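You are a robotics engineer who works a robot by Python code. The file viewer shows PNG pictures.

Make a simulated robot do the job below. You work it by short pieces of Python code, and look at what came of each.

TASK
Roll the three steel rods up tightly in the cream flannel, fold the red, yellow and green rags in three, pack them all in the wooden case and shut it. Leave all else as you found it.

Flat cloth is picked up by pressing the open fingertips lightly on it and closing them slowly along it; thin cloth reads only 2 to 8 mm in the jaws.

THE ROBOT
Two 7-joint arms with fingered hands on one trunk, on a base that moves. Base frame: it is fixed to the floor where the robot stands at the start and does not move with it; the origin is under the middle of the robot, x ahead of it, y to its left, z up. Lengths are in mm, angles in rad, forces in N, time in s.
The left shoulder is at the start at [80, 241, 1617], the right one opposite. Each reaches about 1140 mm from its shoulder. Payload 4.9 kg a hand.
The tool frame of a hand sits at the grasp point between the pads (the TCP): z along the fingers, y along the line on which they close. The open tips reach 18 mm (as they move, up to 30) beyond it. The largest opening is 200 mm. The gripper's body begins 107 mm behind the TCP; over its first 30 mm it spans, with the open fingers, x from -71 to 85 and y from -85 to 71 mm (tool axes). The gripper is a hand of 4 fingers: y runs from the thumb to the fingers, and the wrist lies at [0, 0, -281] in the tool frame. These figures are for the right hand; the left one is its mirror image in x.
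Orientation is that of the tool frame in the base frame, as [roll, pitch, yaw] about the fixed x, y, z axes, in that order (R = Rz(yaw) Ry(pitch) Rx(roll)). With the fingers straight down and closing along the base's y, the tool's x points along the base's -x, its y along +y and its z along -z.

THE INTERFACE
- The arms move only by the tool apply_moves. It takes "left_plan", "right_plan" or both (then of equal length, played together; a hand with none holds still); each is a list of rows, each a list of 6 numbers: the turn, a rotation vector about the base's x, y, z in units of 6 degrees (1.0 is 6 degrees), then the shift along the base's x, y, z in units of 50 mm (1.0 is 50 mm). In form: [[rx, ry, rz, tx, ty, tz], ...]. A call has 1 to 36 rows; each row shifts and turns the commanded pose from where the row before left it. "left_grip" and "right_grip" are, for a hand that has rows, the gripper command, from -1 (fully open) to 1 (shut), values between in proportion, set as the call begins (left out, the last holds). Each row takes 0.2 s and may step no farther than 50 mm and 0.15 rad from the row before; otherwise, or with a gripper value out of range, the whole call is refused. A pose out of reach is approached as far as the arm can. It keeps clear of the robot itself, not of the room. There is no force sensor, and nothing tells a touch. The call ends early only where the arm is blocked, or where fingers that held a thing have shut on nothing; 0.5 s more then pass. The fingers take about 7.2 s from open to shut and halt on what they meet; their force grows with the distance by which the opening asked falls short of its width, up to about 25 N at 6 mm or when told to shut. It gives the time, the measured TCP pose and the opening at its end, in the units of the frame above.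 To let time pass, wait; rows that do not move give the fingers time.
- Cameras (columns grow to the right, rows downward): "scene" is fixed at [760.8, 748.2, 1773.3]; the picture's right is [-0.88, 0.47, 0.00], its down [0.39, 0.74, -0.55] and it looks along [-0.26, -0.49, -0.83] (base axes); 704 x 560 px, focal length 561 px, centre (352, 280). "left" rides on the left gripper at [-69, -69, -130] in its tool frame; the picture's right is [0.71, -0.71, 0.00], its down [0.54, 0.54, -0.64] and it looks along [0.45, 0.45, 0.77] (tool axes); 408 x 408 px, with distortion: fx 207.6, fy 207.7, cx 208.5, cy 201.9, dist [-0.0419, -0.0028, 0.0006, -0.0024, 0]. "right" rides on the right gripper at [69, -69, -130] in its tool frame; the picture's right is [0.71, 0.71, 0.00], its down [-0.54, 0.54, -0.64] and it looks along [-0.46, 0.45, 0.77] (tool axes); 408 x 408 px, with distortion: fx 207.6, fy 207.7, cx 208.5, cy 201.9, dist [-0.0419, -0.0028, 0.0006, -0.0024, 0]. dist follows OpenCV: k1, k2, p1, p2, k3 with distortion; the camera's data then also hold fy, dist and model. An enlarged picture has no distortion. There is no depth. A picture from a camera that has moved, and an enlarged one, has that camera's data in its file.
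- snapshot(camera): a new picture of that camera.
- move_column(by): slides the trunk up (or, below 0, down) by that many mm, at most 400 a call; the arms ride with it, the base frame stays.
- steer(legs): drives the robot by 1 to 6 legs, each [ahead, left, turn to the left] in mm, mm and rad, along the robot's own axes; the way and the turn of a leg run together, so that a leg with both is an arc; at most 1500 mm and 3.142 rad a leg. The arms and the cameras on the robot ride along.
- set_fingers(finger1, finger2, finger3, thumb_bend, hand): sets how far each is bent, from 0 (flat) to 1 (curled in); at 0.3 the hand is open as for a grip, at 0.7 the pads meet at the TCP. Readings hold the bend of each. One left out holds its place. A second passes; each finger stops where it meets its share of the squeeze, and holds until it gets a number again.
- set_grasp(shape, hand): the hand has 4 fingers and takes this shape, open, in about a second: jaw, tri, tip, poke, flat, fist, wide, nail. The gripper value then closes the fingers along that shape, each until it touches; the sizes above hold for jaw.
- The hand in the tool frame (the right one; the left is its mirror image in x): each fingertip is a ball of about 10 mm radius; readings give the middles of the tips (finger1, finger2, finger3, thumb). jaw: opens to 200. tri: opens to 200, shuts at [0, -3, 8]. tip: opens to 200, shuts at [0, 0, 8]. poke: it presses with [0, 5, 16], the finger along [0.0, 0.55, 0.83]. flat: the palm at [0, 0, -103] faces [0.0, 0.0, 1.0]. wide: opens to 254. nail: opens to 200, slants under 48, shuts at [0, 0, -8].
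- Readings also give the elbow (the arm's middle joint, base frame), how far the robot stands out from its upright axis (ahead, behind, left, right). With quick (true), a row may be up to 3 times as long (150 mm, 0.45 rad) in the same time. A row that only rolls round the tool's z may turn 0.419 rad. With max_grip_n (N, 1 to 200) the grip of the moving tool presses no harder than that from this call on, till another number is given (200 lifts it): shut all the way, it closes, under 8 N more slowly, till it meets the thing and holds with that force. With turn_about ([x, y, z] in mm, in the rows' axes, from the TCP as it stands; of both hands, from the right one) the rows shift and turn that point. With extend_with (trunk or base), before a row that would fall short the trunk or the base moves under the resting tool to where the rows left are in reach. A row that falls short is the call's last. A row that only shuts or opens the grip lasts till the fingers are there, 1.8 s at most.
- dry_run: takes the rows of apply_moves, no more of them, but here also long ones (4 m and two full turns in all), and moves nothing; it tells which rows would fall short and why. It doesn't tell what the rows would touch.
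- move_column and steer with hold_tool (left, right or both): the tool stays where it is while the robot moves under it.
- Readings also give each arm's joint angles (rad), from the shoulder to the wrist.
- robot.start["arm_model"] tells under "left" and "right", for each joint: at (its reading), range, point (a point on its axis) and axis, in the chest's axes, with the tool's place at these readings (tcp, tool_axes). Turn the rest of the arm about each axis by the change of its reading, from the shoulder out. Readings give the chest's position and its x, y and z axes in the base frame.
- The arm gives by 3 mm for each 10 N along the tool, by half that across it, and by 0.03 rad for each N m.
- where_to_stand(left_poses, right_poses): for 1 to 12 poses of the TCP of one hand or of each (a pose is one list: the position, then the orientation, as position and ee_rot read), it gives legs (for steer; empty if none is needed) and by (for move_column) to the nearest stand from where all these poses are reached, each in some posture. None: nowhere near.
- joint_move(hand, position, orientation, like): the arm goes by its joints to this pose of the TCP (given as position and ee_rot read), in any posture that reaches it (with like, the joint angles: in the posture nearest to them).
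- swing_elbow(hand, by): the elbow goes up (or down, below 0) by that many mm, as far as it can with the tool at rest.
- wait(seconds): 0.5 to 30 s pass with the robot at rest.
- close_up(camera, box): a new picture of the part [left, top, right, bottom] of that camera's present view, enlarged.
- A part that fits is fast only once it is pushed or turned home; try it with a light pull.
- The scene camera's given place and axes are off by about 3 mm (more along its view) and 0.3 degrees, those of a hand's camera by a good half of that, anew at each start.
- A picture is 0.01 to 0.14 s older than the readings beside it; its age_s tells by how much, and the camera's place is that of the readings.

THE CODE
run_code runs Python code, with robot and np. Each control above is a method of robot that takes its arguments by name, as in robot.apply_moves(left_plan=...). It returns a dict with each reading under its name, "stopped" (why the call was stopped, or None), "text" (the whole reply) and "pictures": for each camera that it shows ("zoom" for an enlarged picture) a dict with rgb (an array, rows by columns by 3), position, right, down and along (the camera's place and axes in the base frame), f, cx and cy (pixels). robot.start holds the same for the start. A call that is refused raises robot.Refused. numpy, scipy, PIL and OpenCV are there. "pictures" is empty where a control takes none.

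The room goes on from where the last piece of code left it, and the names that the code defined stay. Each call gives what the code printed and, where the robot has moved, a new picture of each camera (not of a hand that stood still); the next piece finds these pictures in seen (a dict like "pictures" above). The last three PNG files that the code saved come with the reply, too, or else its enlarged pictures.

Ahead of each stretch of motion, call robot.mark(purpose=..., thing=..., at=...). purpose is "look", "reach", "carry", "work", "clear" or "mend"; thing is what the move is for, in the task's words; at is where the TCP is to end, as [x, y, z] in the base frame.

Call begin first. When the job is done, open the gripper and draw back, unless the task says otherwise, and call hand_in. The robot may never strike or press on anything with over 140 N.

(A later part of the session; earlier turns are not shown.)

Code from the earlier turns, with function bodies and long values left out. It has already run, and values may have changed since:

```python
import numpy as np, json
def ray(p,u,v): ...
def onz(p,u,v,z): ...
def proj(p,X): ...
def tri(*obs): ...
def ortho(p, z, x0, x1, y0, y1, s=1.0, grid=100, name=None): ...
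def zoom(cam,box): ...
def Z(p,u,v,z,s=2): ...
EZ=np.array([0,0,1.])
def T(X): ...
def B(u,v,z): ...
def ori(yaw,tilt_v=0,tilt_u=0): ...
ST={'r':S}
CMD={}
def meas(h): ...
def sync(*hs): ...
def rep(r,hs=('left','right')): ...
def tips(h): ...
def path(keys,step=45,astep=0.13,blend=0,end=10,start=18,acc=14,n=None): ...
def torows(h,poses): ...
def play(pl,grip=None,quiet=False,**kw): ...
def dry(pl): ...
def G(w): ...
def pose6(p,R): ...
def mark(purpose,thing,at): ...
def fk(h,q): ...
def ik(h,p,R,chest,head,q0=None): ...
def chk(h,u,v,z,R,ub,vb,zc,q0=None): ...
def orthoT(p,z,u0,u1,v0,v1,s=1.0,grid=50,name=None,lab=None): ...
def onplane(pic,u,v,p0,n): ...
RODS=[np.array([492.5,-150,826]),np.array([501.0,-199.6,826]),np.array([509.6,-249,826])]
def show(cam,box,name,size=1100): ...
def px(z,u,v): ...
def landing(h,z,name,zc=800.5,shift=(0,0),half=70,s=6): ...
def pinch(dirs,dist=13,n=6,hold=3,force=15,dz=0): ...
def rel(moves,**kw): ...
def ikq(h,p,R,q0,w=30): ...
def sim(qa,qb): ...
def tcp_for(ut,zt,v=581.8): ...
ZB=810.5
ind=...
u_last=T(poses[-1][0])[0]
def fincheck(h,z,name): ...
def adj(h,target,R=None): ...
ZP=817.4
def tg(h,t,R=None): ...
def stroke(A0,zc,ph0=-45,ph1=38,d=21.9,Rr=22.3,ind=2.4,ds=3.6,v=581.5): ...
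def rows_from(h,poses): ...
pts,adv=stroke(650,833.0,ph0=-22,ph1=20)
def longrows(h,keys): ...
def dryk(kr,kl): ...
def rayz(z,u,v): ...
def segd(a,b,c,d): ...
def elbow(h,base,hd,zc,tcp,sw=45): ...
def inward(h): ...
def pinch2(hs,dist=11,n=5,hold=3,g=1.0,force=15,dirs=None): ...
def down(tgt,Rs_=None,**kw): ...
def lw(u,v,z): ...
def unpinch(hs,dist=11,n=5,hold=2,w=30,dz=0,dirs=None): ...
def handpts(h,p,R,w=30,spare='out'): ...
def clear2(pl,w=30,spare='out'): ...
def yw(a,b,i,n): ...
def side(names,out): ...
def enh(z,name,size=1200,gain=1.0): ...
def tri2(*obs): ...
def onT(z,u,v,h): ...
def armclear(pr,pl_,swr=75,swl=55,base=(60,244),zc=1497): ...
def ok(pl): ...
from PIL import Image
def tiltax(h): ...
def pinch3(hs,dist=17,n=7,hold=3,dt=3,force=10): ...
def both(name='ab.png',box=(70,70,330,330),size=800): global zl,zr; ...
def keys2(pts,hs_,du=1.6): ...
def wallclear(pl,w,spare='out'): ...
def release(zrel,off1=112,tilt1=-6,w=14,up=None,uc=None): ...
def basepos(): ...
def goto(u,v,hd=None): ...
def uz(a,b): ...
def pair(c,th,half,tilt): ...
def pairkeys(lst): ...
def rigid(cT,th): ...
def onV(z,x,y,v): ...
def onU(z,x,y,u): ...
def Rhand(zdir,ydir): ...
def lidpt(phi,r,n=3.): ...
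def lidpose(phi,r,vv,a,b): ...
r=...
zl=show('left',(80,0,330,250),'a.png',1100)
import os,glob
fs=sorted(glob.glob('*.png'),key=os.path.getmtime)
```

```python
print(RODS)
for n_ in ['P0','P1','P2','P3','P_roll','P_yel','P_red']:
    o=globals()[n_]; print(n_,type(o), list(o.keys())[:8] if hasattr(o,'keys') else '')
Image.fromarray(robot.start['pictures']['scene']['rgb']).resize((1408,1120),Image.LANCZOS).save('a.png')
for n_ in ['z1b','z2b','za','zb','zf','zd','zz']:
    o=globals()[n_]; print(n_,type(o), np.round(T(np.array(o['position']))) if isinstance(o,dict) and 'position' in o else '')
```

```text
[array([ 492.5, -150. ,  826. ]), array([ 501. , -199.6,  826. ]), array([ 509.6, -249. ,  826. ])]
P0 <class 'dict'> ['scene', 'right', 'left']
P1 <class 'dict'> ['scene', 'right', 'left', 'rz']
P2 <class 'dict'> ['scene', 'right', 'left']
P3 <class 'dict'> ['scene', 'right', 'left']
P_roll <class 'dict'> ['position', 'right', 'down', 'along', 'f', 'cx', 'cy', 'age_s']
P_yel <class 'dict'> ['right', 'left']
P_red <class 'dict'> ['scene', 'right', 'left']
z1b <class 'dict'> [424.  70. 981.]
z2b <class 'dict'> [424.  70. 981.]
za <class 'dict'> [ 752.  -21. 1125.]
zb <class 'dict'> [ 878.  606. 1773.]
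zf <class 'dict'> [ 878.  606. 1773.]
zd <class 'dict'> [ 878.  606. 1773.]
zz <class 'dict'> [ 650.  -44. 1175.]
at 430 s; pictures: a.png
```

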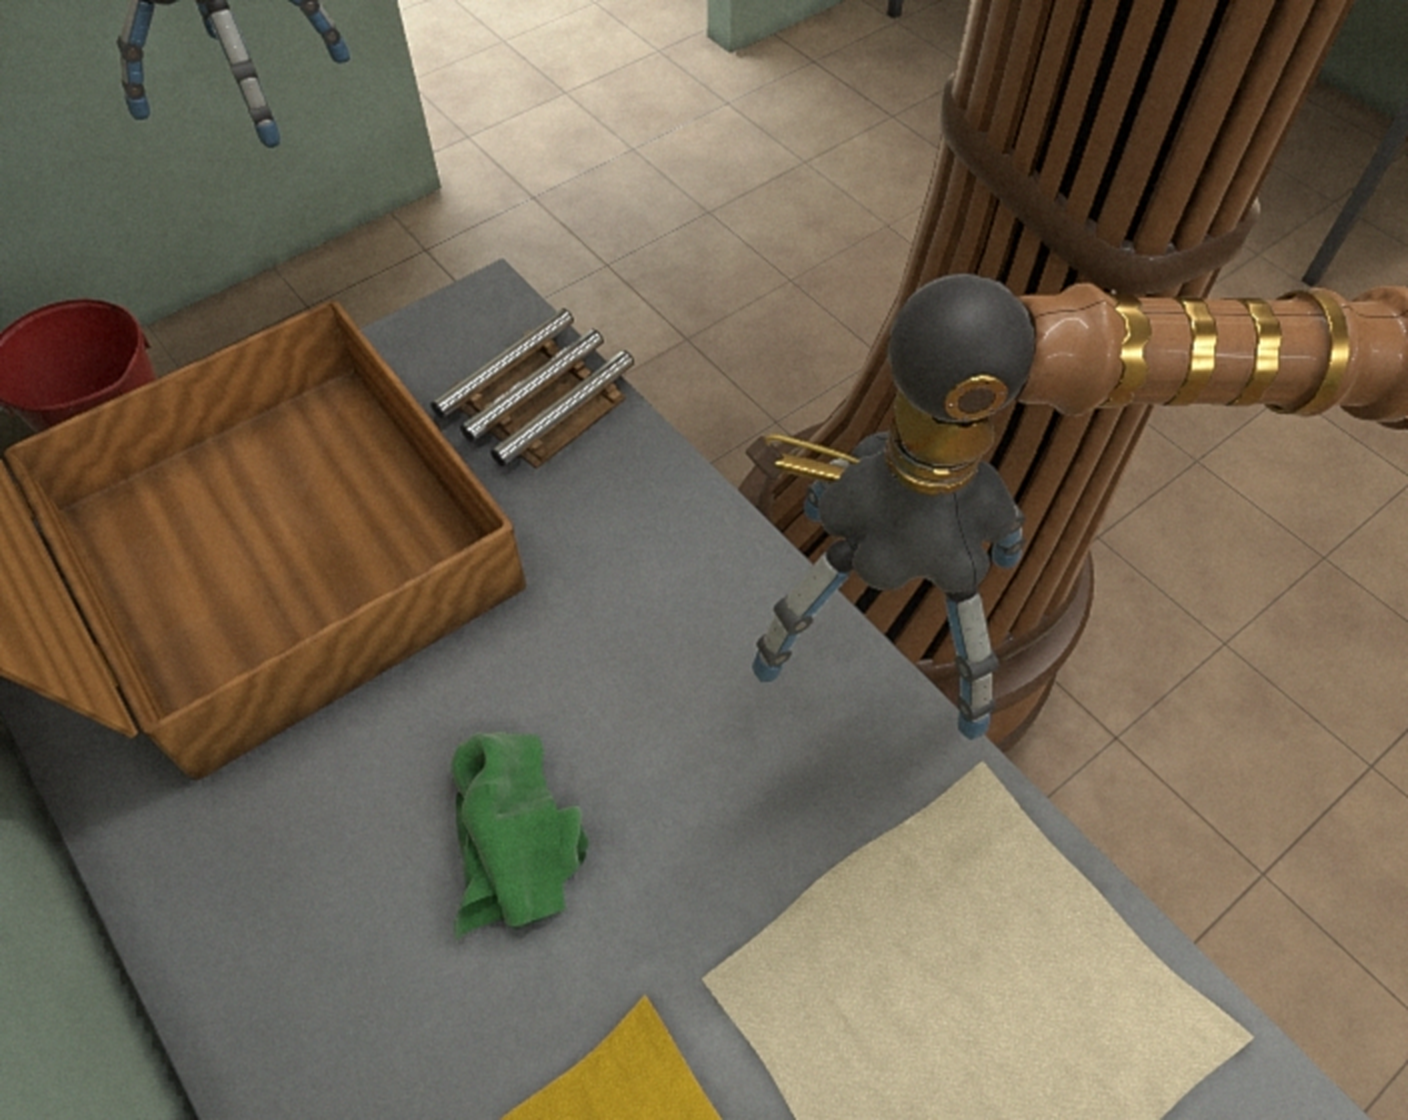

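```python
s0=dict(robot.start['pictures']['scene']); s0['k']=2
for a,b in [((498,457),(630,357)),((468,432),(600,336)),((437,408),(568,316))]:
    A_,B_=onT(s0,*a,826),onT(s0,*b,826); print(np.round(A_),np.round(B_),np.linalg.norm(A_-B_))
for n_ in ('R3','Rl_','RC','Rs','Ro'):
    o=globals()[n_]
    try: print(n_,np.round([T(o.apply(e)) for e in np.eye(3)],2).tolist())
    except Exception as ex: print(n_,o)
print(ZB,ZP,adv,ind,u_last)
z1=show('left',(145,60,255,170),'a.png',1000); z2=show('left',(150,140,250,240),'b.png',1000); zs=show('scene',(335,480,435,560),'c.png',1000)
```

```text
[ 586. -133.  826.] [ 388. -166.  826.] 201.23602311943804
[ 594. -183.  826.] [ 396. -214.  826.] 200.21736986596486
[ 603. -234.  826.] [ 407. -265.  826.] 198.11327322290788
R3 [[-1.0, 0.07, 0.0], [0.07, 1.0, 0.0], [0.0, 0.0, -1.0]]
Rl_ [Rotation.from_matrix(array([[-1. , -0.2,  0. ],
                            [-0.2,  1. ,  0. ],
                            [-0. ,  0. , -1. ]])), Rotation.from_matrix(array([[-1. , -0.1,  0. ],
                            [-0.1,  1. ,  0. ],
                            [-0. ,  0. , -1. ]])), Rotation.from_matrix(array([[-1. , -0.1,  0. ],
                            [-0.1,  1. ,  0. ],
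                            [-0. ,  0. , -1. ]])), Rotation.from_matrix(array([[-1. , -0.1,  0. ],
                            [-0.1,  1. ,  0. ],
                            [-0. ,  0. , -1. ]])), Rotation.from_matrix(array([[-1. , -0.1,  0. ],
                            [-0.1,  1. ,  0. ],
                            [-0. ,  0. , -1. ]])), Rotation.from_matrix(array([[-1. , -0.1,  0. ],
                            [-0.1,  1. ,  0. ],
                            [-0. ,  0. , -1. ]])), Rotation.from_matrix(array([[-1. , -0.1,  0. ],
                            [-0.1,  1. ,  0. ],
                            [-0. ,  0. , -1. ]])), Rotation.from_matrix(array([[-1. , -0.1,  0. ],
                            [-0.1,  1. ,  0. ],
                            [-0. ,  0. , -1. ]])), Rotation.from_matrix(array([[-1. , -0.1,  0. ],
                            [-0.1,  1. ,  0. ],
                            [-0. ,  0. , -1. ]])), Rotation.from_matrix(array([[-1. , -0.1,  0. ],
                            [-0.1,  1. ,  0. ],
                            [-0. ,  0. , -1. ]])), Rotation.from_matrix(array([[-1. , -0.1,  0. ],
                            [-0.1,  1. ,  0. ],
                            [-0. ,  0. , -1. ]])), Rotation.from_matrix(array([[-1. , -0.1,  0. ],
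                            [-0.1,  1. ,  0. ],
                            [-0. ,  0. , -1. ]])), Rotation.from_matrix(array([[-1. , -0.1,  0. ],
                            [-0.1,  1. ,  0. ],
                            [-0. ,  0. , -1. ]])), Rotation.from_matrix(array([[-1. , -0.1,  0. ],
                            [-0.1,  1. ,  0. ],
                            [-0. ,  0. , -1. ]])), Rotation.from_matrix(array([[-1. , -0.1,  0. ],
                            [-0.1,  1. ,  0. ],
                            [-0. ,  0. , -1. ]])), Rotation.from_matrix(array([[-1. , -0.1,  0. ],
                            [-0.1,  1. ,  0. ],
                            [-0. ,  0. , -1. ]])), Rotation.from_matrix(array([[-1. , -0.1,  0. ],
                            [-0.1,  1. ,  0. ],
                            [-0. ,  0. , -1. ]])), Rotation.from_matrix(array([[-1. , -0.1,  0. ],
                            [-0.1,  1. ,  0. ],
                            [-0. ,  0. , -1. ]])), Rotation.from_matrix(array([[-1. , -0.1,  0. ],
                            [-0.1,  1. ,  0. ],
                            [-0. ,  0. , -1. ]])), Rotation.from_matrix(array([[-1. , -0.1,  0. ],
                            [-0.1,  1. ,  0. ],
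                            [-0. ,  0. , -1. ]])), Rotation.from_matrix(array([[-1. , -0.1,  0. ],
                            [-0.1,  1. ,  0. ],
                            [-0. ,  0. , -1. ]])), Rotation.from_matrix(array([[-1. , -0.1,  0. ],
                            [-0.1,  1. ,  0. ],
                            [-0. ,  0. , -1. ]])), Rotation.from_matrix(array([[-1. , -0.1,  0. ],
                            [-0.1,  1. ,  0. ],
                            [-0. ,  0. , -1. ]])), Rotation.from_matrix(array([[-1. , -0.1,  0. ],
                            [-0.1,  1. ,  0. ],
                            [-0. ,  0. , -1. ]])), Rotation.from_matrix(array([[-1. , -0.1,  0. ],
                            [-0.1,  1. ,  0. ],
                            [-0. ,  0. , -1. ]])), Rotation.from_matrix(array([[-1. , -0.1,  0. ],
                            [-0.1,  1. ,  0. ],
                            [-0. ,  0. , -1. ]])), Rotation.from_matrix(array([[-1. , -0.1,  0. ],
                            [-0.1,  1. ,  0. ],
                            [-0. ,  0. , -1. ]])), Rotation.from_matrix(array([[-1. , -0.1,  0. ],
                            [-0.1,  1. ,  0. ],
                            [-0. ,  0. , -1. ]]))]
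RC 21.2
Rs [[-1.0, -0.01, 0.0], [-0.01, 1.0, 0.0], [0.0, 0.0, -1.0]]
Ro <class 'scipy.spatial.transform._rotation.Rotation'>
810.5 817.4 62.1307330597903 1.9009019159036615 562.2280239444116
at 430 s; pictures: a.png, b.png, c.png
```

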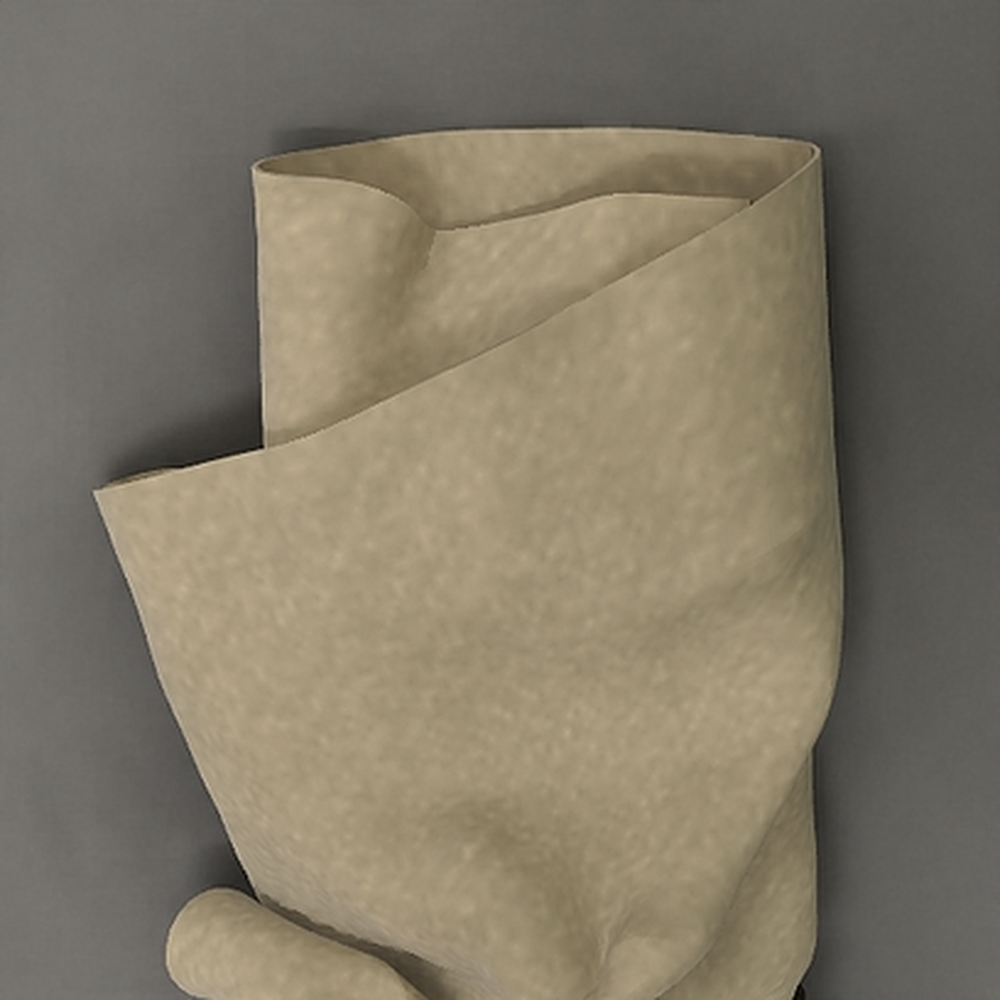

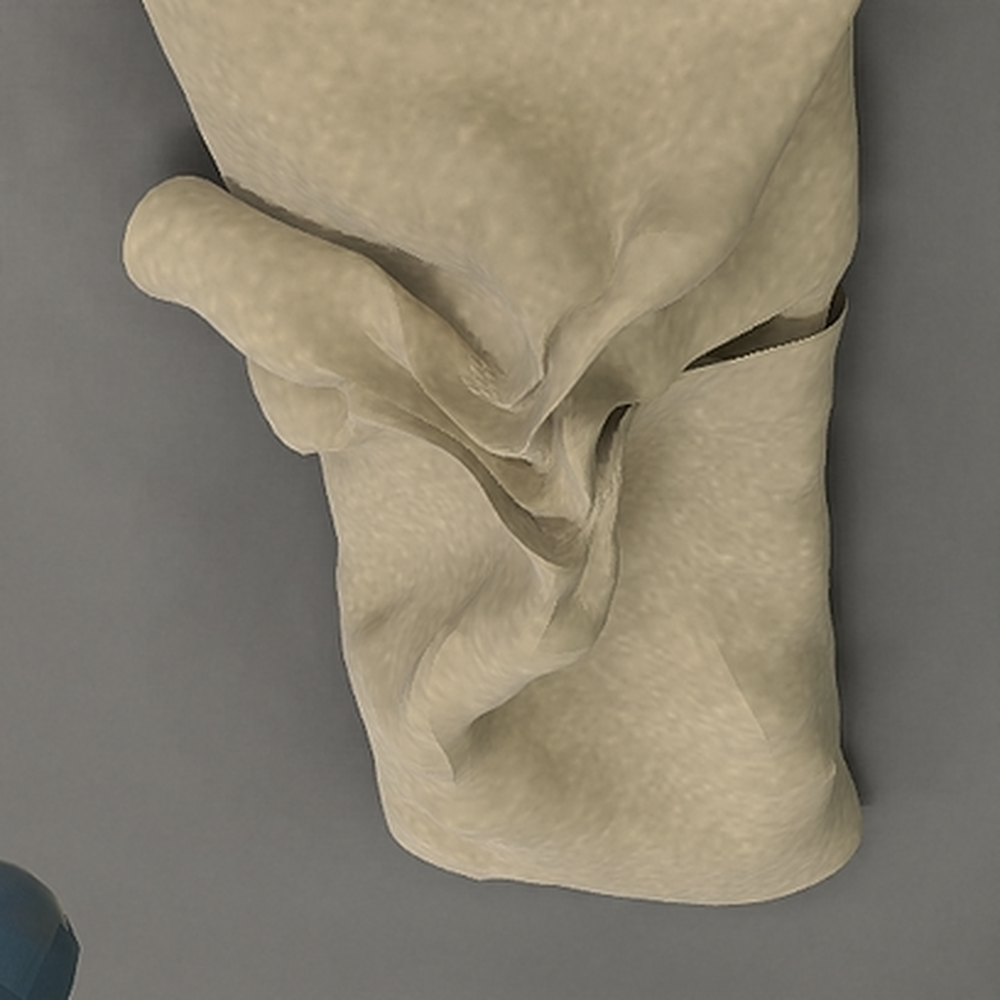

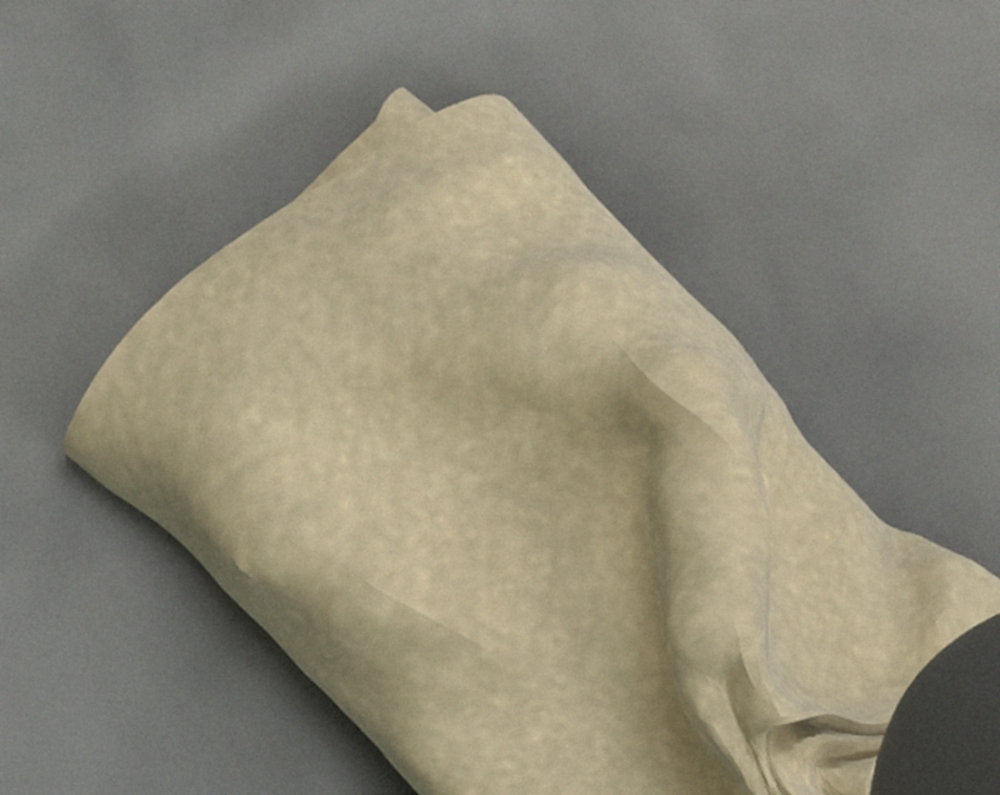

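```python
print('far rod right end',tri2((zs,240,565),(z2,833,770)))
print('crease',tri2((zs,365,582),(z2,765,738)),tri2((zs,487,652),(z2,718,643)))
print('ridge end',tri2((zs,620,348),(z2,455,778)))
print('ridge top',tri2((zs,735,625),(z2,535,660)))
print('right far corner',tri2((zs,66,440),(z2,855,850)))
zl=zoom('left',(140,55,265,245))
im=orthoT(zl,826,660,810,420,720,5,grid=10); a=np.array(im).astype(float); a=np.clip((a-90)*2.2+60,0,255).astype(np.uint8); Image.fromarray(a).save('a.png')
```

```text
far rod right end (array([778.1, 494.1, 829.8]), [0.1, 0.1])
crease (array([765.2, 508.7, 837.3]), [0.1, 0.1]) (array([756.6, 527.8, 836. ]), [0.1, 0.1])
ridge end (array([714.6, 508. , 846.3]), [0.8, 0.8])
ridge top (array([728.8, 550. , 865.3]), [0.0, 0.0])
right far corner (array([786.7, 460.9, 816.6]), [0.7, 0.7])
at 430 s; pictures: a.png
```

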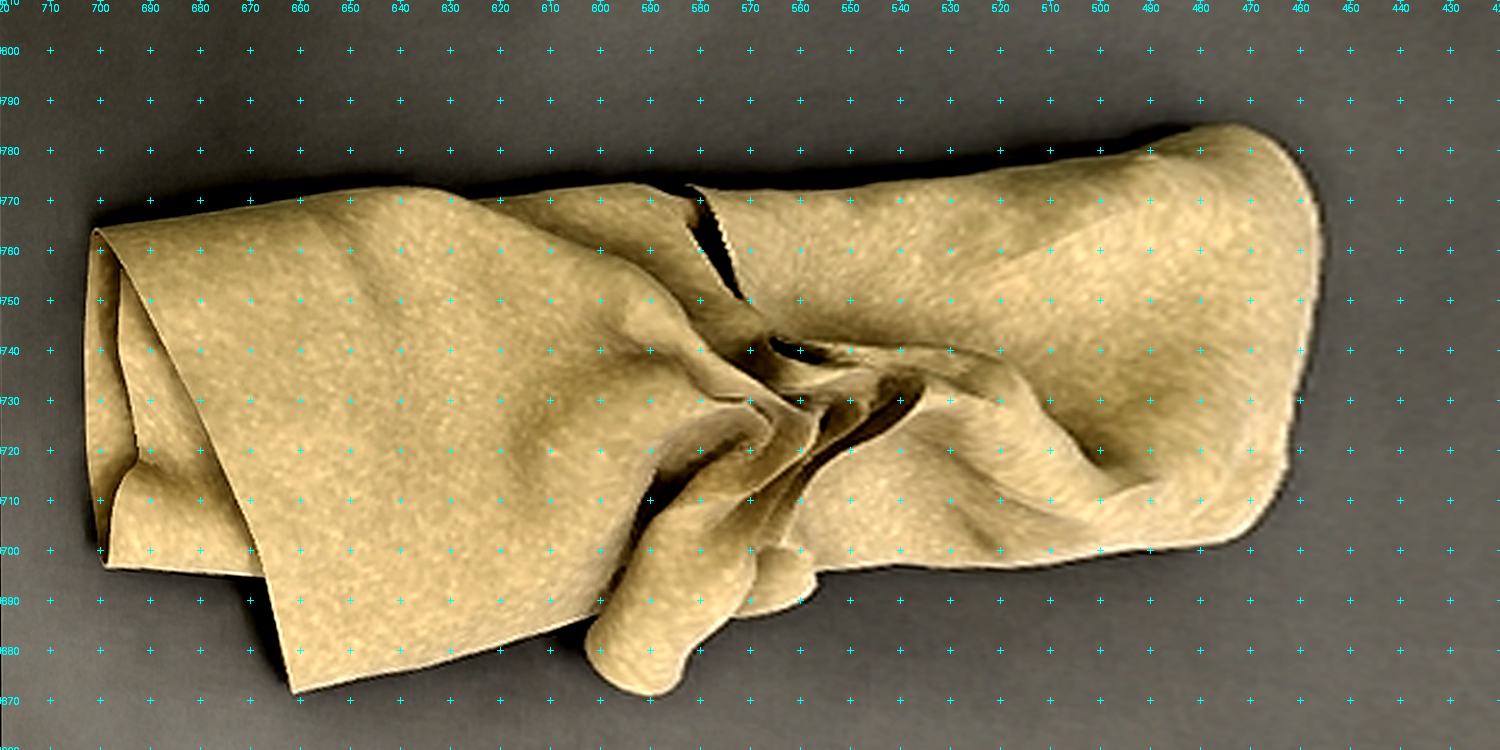

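```python
mark('mend','flannel roll',B(735,562,843))
r=robot.set_grasp(shape='tip',hand='left'); ST['r']=r; sync('left')
pl=path({'left':[tg('left',(735,575,905),ori(-185)),tg('left',(735,562,868),ori(-177))]},blend=10,end=8)
n=len(pl['left']); print(n)
r=play(pl,grip={'left':G(66)})
if r['left_grip_width']>70:
    k=int(np.ceil((r['left_grip_width']-66)/28/0.2)); r=play({'left':[CMD['left']]*k})
print(np.round(tips('left'),1))
zl=show('left',(80,50,330,300),'a.png',1000); landing('left',zl,'b.png',zc=830,half=110,s=4)
```

```text
9
left t=433.7 T [733.9 562.  867.3] err [-0.7  0.  -0.1] rot err 0.3 w 70.8 tip bend [0.0, 0.58, 0.0, 0.55] q [1.063, 1.384, -2.182, 1.161, 1.635, -0.935, -1.388]
left t=434.3 T [733.9 562.1 867.5] err [-0.7  0.1  0.1] rot err 0.3 w 66.1 tip bend [0.0, 0.57, 0.0, 0.57] q [1.063, 1.384, -2.182, 1.161, 1.635, -0.935, -1.388]
[[590.5 556.  878.3]
 [735.7 518.9 859.3]
 [876.7 568.6 878.3]
 [731.5 604.1 859.8]]
at 434 s; pictures: scene, left, a.png, b.png
```

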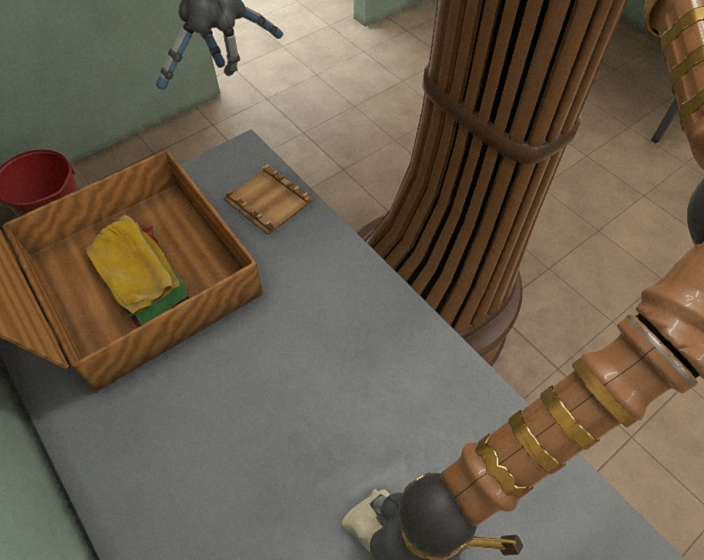

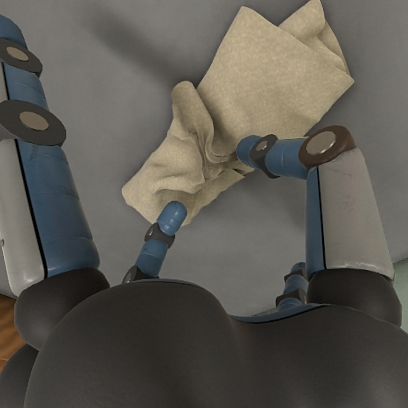

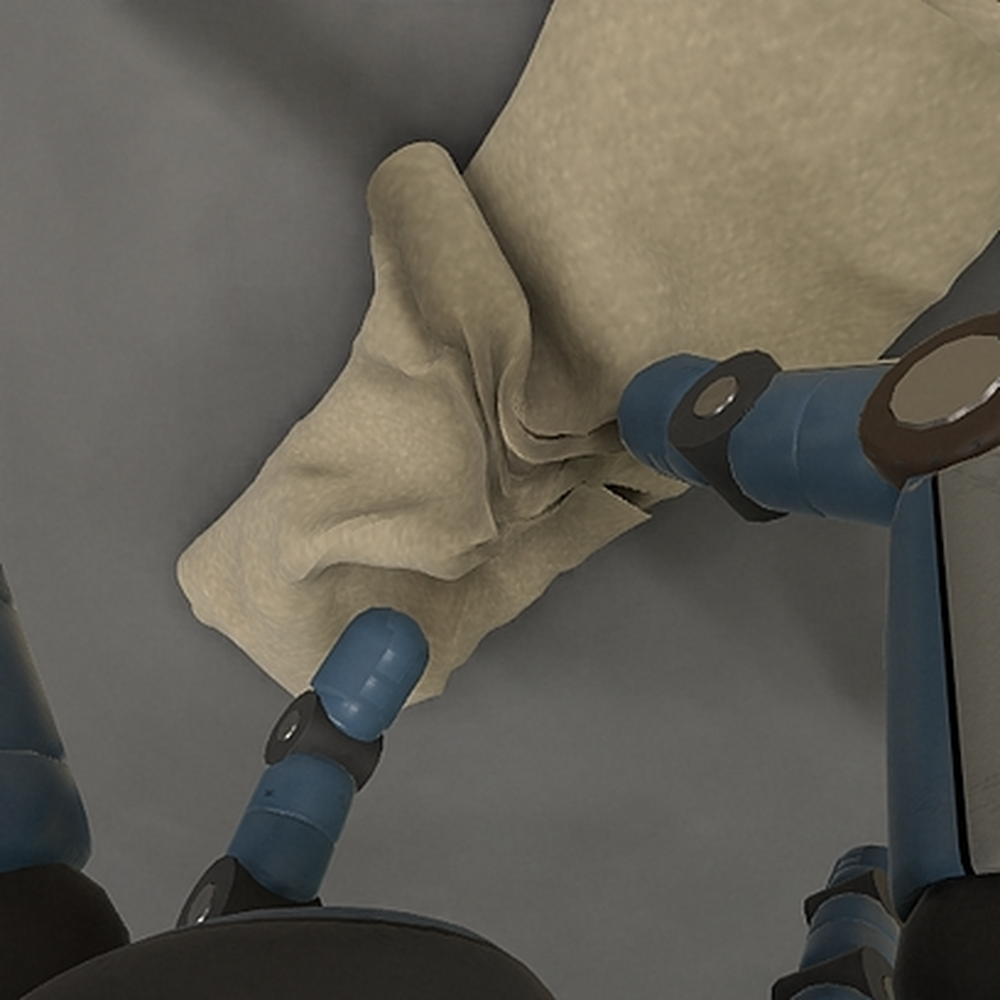

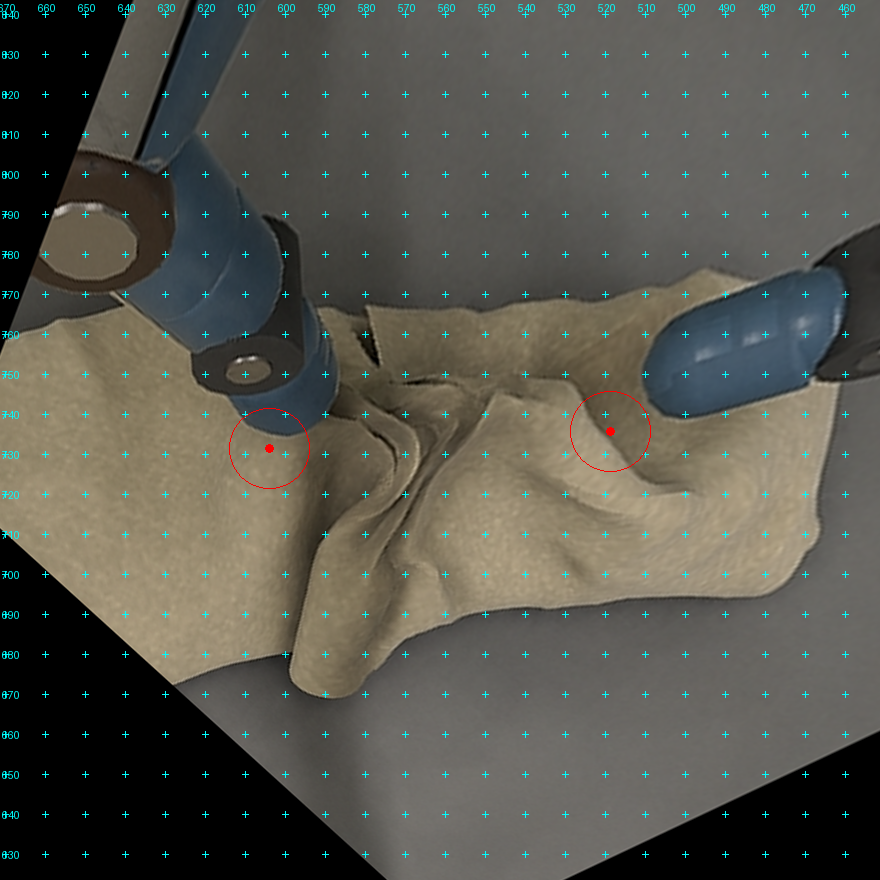

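```python
r=play(path({'left':[adj('left',(737,562,843.5))]},start=9,acc=0,end=7,step=9))
print(np.round(tips('left'),1))
zl=show('left',(80,50,330,300),'a.png',1000)
```

```text
left t=435.6 T [737.2 561.4 842.6] err [-0.5 -0.5 -0.8] rot err 0.3 w 66.1 tip bend [0.0, 0.57, 0.0, 0.57] q [1.033, 1.342, -2.19, 1.089, 1.646, -0.916, -1.419]
[[593.8 555.2 853.7]
 [738.9 518.1 834.4]
 [883.8 568.1 856.8]
 [734.7 603.3 834.9]]
at 436 s; pictures: scene, left, a.png
```

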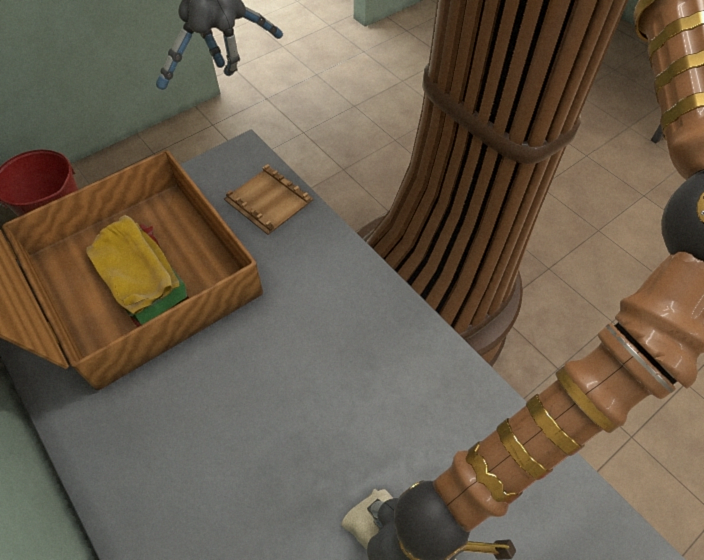

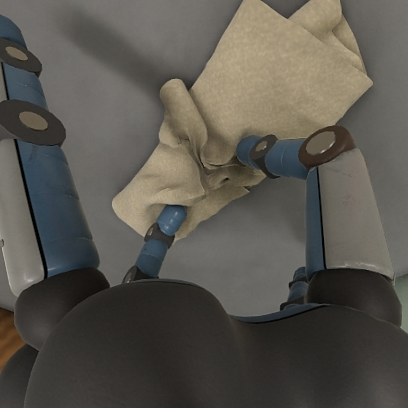

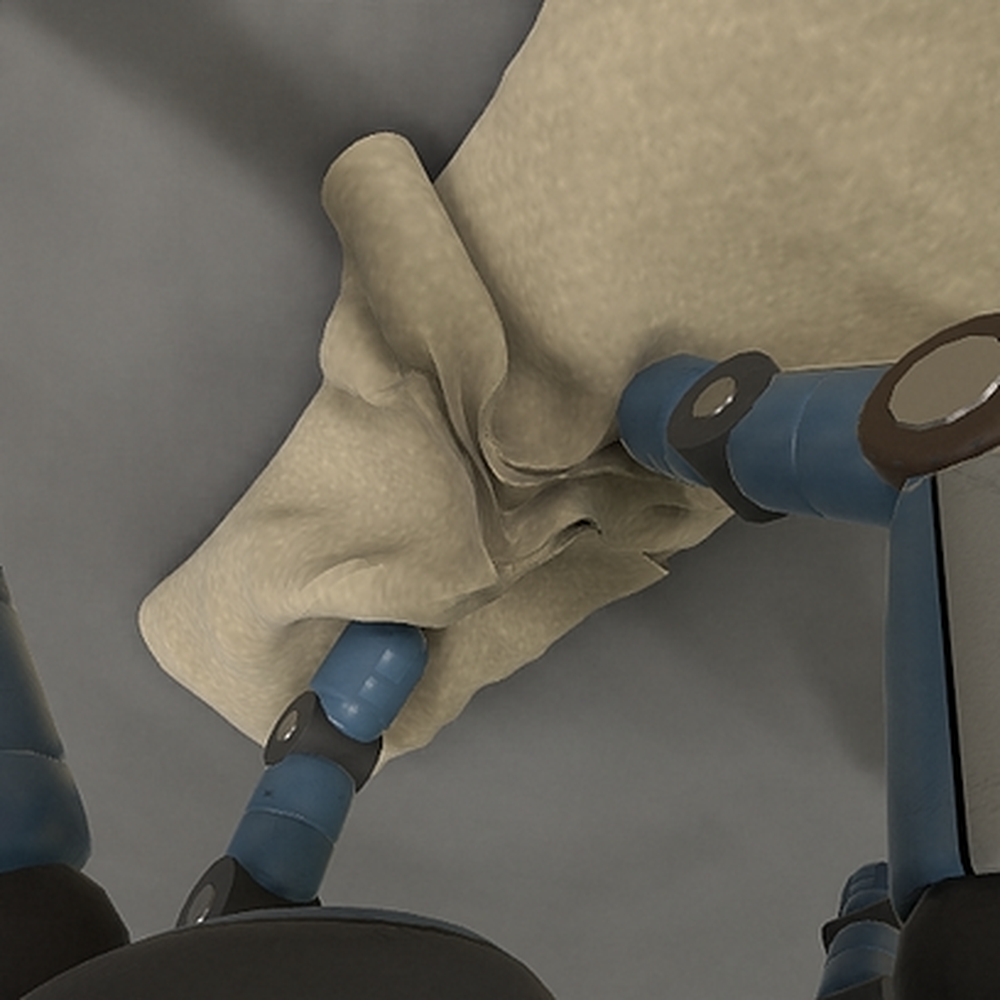

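```python
r=play(rel({'left':[(0,0,-4)]},n=1))
print(np.round(tips('left'),1), np.round(T(CMD['left'][0]),1))
zl=show('left',(80,50,330,300),'a.png',1000)
```

```text
left t=436.2 T [738.3 561.4 841.2] err [ 0.6 -0.5  1.8] rot err 0.3 w 66.8 tip bend [0.0, 0.57, 0.0, 0.57] q [1.03, 1.335, -2.185, 1.075, 1.648, -0.916, -1.428]
[[594.9 555.3 852. ]
 [740.4 519.5 833.2]
 [884.4 568.9 854. ]
 [735.8 603.3 833.4]] [737.7 561.9 839.4]
at 436 s; pictures: scene, a.png
```

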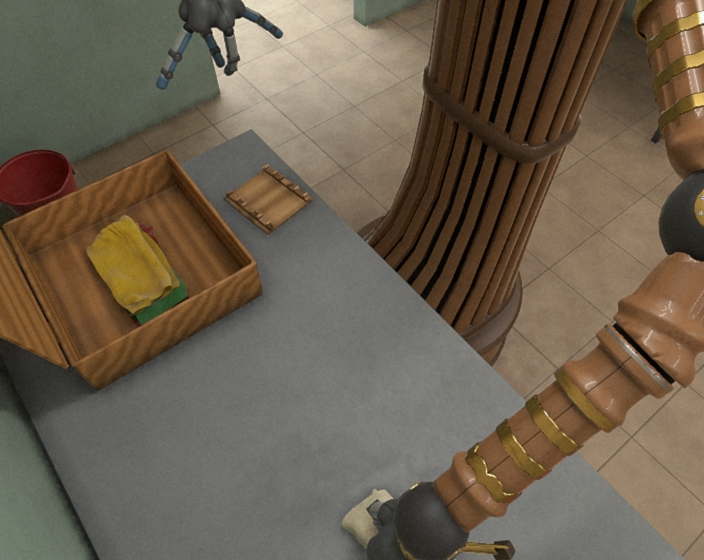

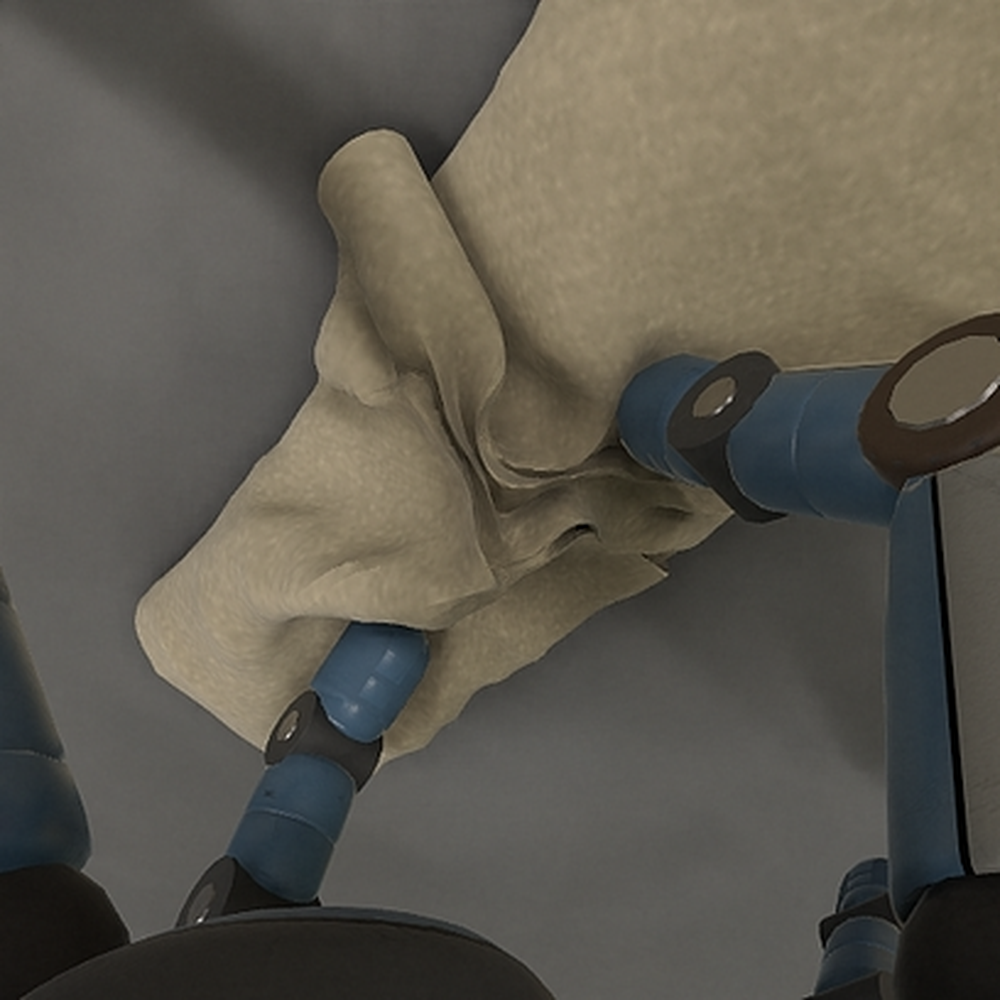

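```python
r=play({'left':[CMD['left']]*9},grip={'left':G(120)})
print(np.round(tips('left'),1))
zl=show('left',(60,0,380,320),'a.png',1000)
```

```text
left t=439.6 T [737.6 561.5 840.8] err [-0.1 -0.3  1.4] rot err 0.4 w 68.1 tip bend [0.0, 0.57, 0.0, 0.57] q [1.03, 1.337, -2.189, 1.08, 1.642, -0.915, -1.421]
[[595.3 555.1 850.8]
 [739.8 517.3 833.7]
 [878.9 567.7 851.1]
 [735.7 600.9 833.2]]
at 440 s; pictures: scene, a.png
```

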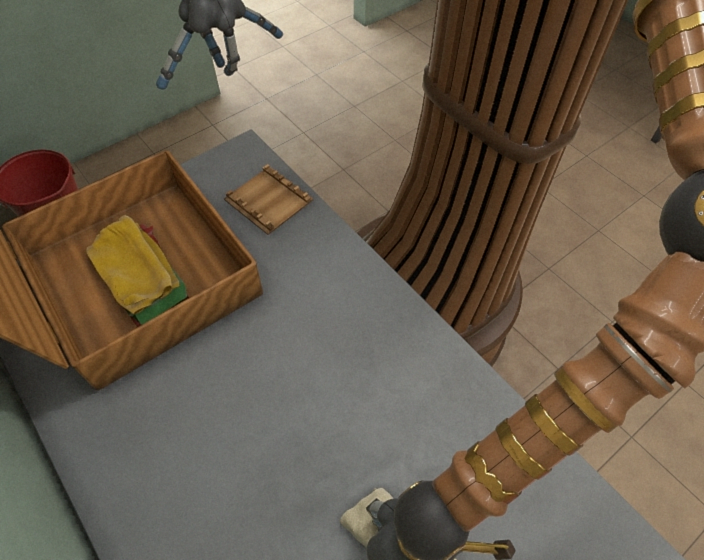

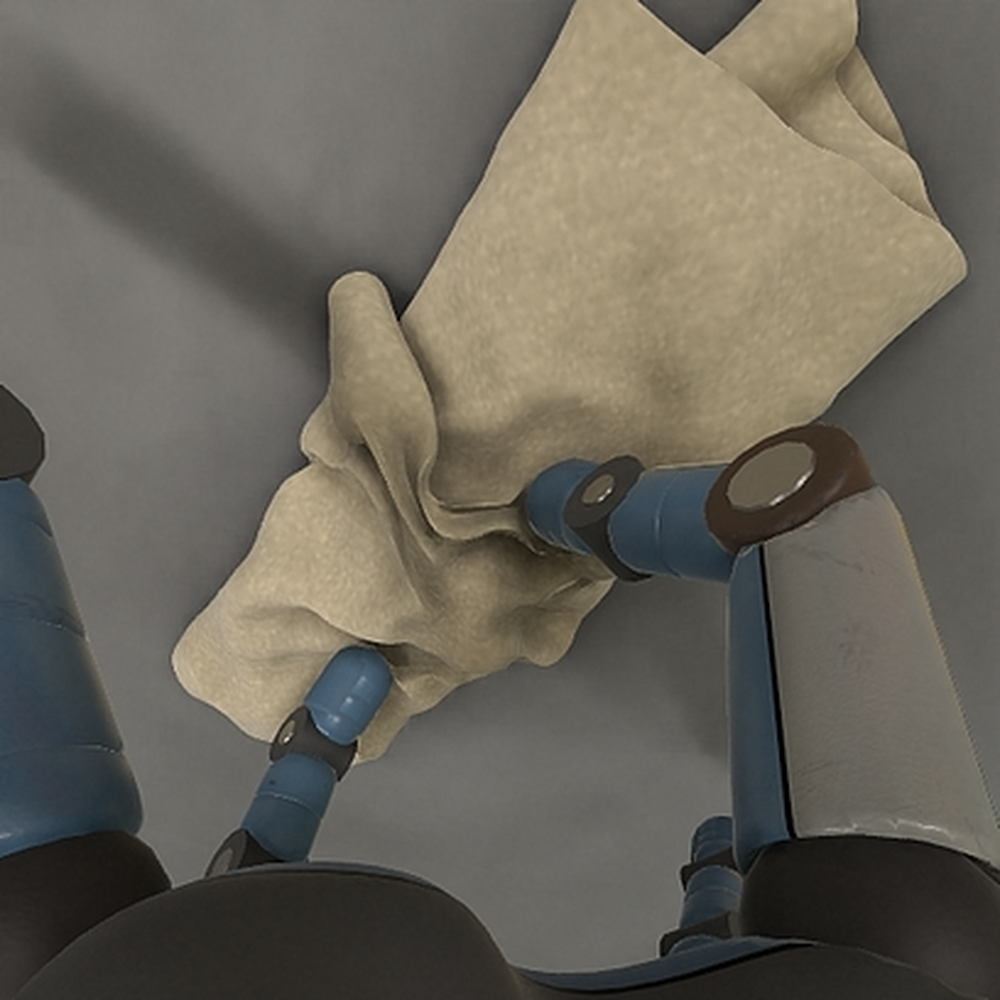

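```python
print(r['text'][:700])
zl=show('left',(80,50,330,300),'a.png',1000); zs=show('scene',(325,470,425,560),'b.png',900)
```

```text
t: 439.6
left_position: [629.8, 680.2, 840.8]
left_ee_rot: [-3.138, -0.002, 0.22]
left_grip_width: 68.1
left_shape: tip
left_bend: [0.0, 0.57, 0.0, 0.57]
left_fingertips: [[-142.4, -0.3, -10.3], [0.1, 44.3, 6.9], [141.5, 0.4, -10.0], [-0.1, -39.4, 7.7]]
left_joint angles: [1.03, 1.337, -2.189, 1.08, 1.642, -0.915, -1.421]
left_elbow: [300.0, 614.0, 1372.0]
right_position: [507.7, -347.8, 1000.3]
right_ee_rot: [-3.14, -0.002, -2.965]
right_grip_width: 14.1
right_shape: tip
right_bend: [0.0, 0.68, 0.0, 0.67]
right_fingertips: [[145.1, -0.1, -13.0], [0.6, 16.3, 8.2], [-146.0, -0.7, -13.6], [-0.1, -17.0, 7.9]]
right_joint angles: [1.491, 1.583, -2.246, 2.405, 1.042, -1.127, -0.541]
right_elbow:
at 440 s; pictures: a.png, b.png
```

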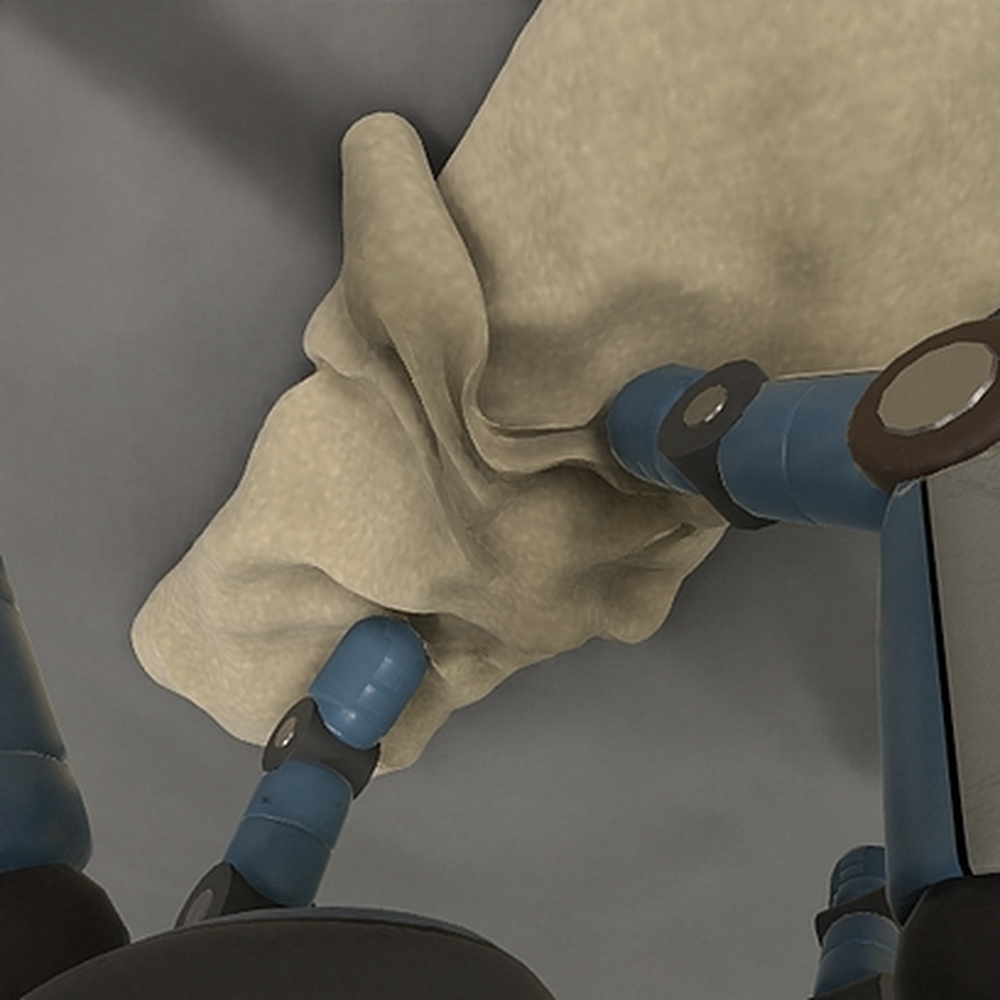

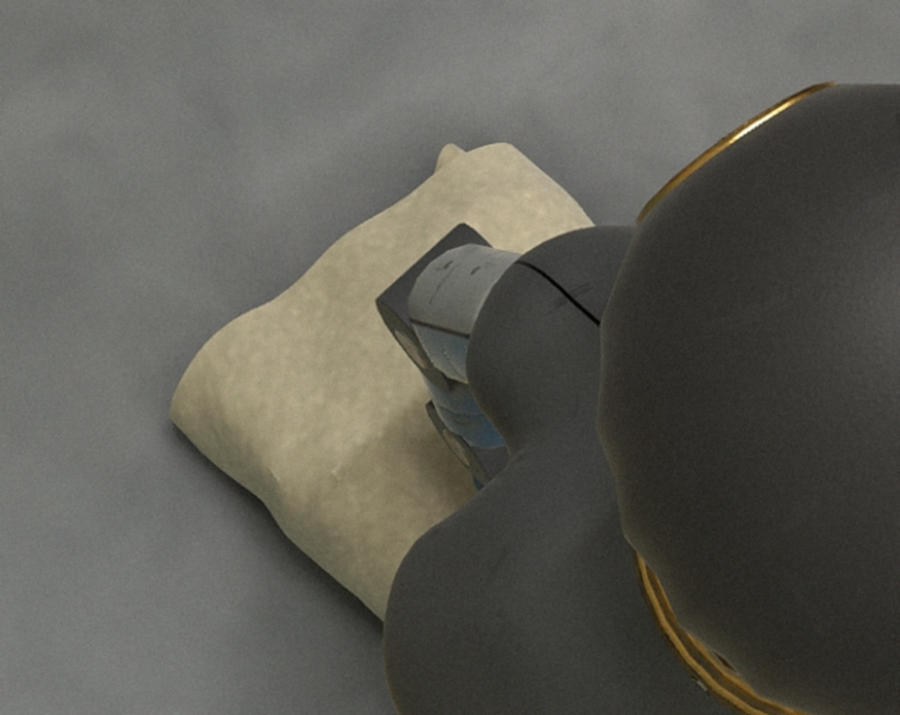

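```python
p,R=CMD['left']
r=play({'left':[(p+EZ*1.5,R)]*4},grip={'left':G(120)})
print(r['left_fingertips'],np.round(tips('left')[[1,3]],1))
zl=show('left',(80,50,330,300),'a.png',1000)
```

```text
left t=440.7 T [737.2 561.6 841.3] err [-0.5 -0.3  0.4] rot err 0.3 w 68.0 tip bend [0.0, 0.56, 0.0, 0.57] q [1.031, 1.339, -2.189, 1.084, 1.642, -0.916, -1.419]
[[-141.2, 0.1, -9.0], [-0.1, 45.8, 6.5], [145.2, 0.3, -11.6], [-0.1, -39.4, 7.7]] [[739.2 515.8 834.7]
 [735.3 600.9 833.7]]
at 441 s; pictures: scene, a.png
```

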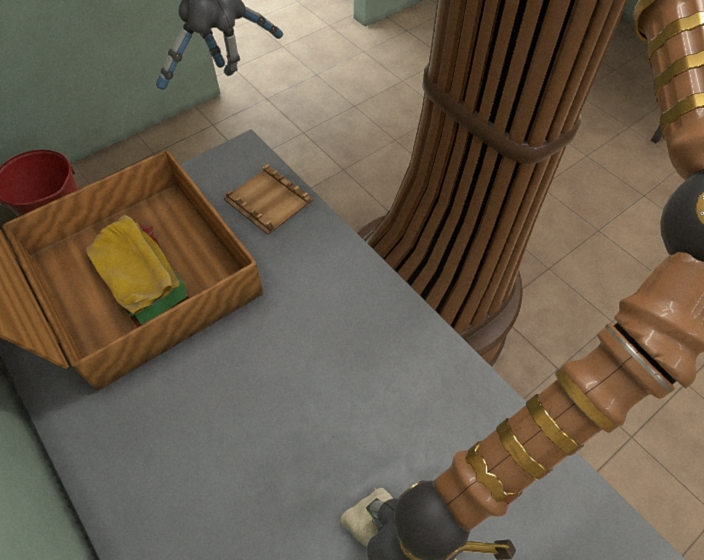

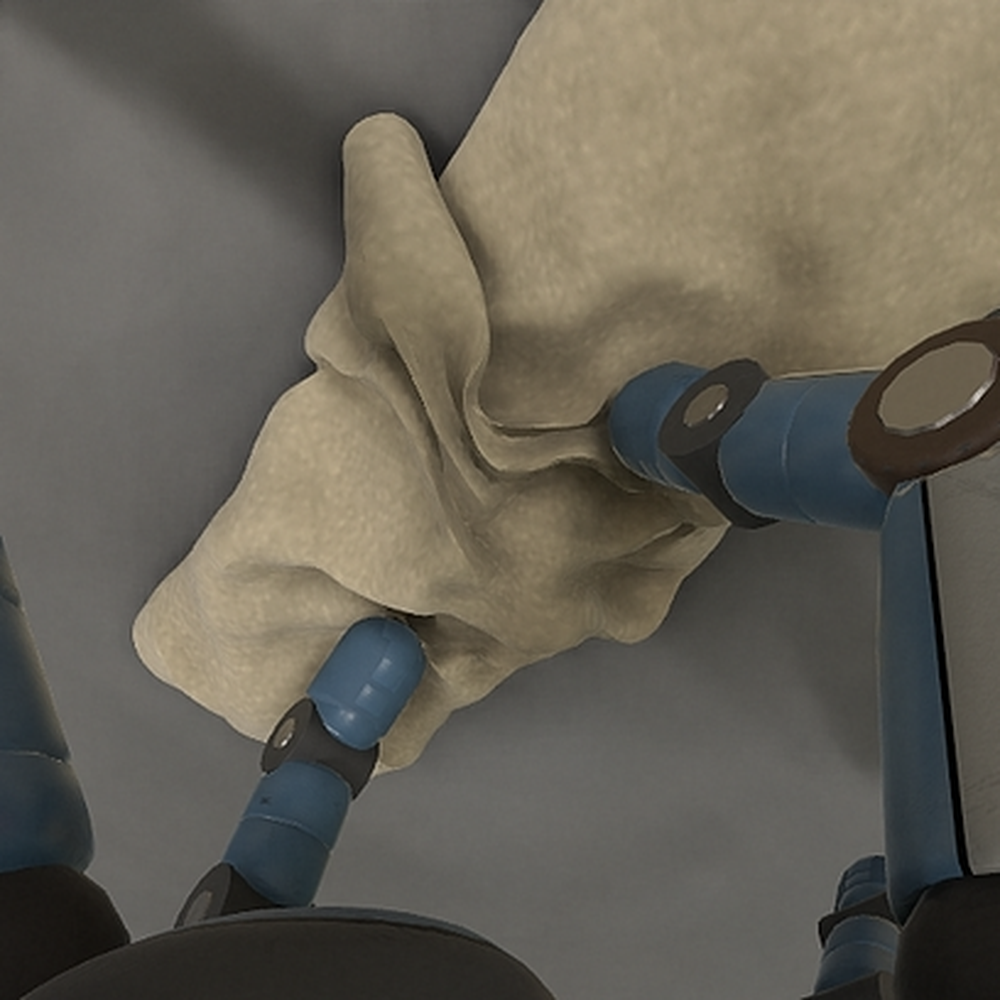

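```python
p,R=CMD['left']
r=play({'left':[(p+EZ*2.5,R)]*5},grip={'left':G(126)})
print(r['left_fingertips'],np.round(tips('left')[[1,3]],1))
zl=show('left',(80,50,330,300),'a.png',1000)
```

```text
left t=441.9 T [737.7 561.9 843.2] err [-0.   0.  -0.2] rot err 0.3 w 125.1 tip bend [0.0, 0.45, 0.0, 0.45] q [1.033, 1.34, -2.185, 1.087, 1.642, -0.918, -1.419]
[[-146.1, 0.5, -13.1], [-0.3, 72.2, 6.9], [144.2, -0.2, -11.9], [0.2, -72.1, 7.7]] [[740.7 489.8 836.2]
 [734.5 633.9 835.6]]
at 442 s; pictures: scene, left, a.png
```

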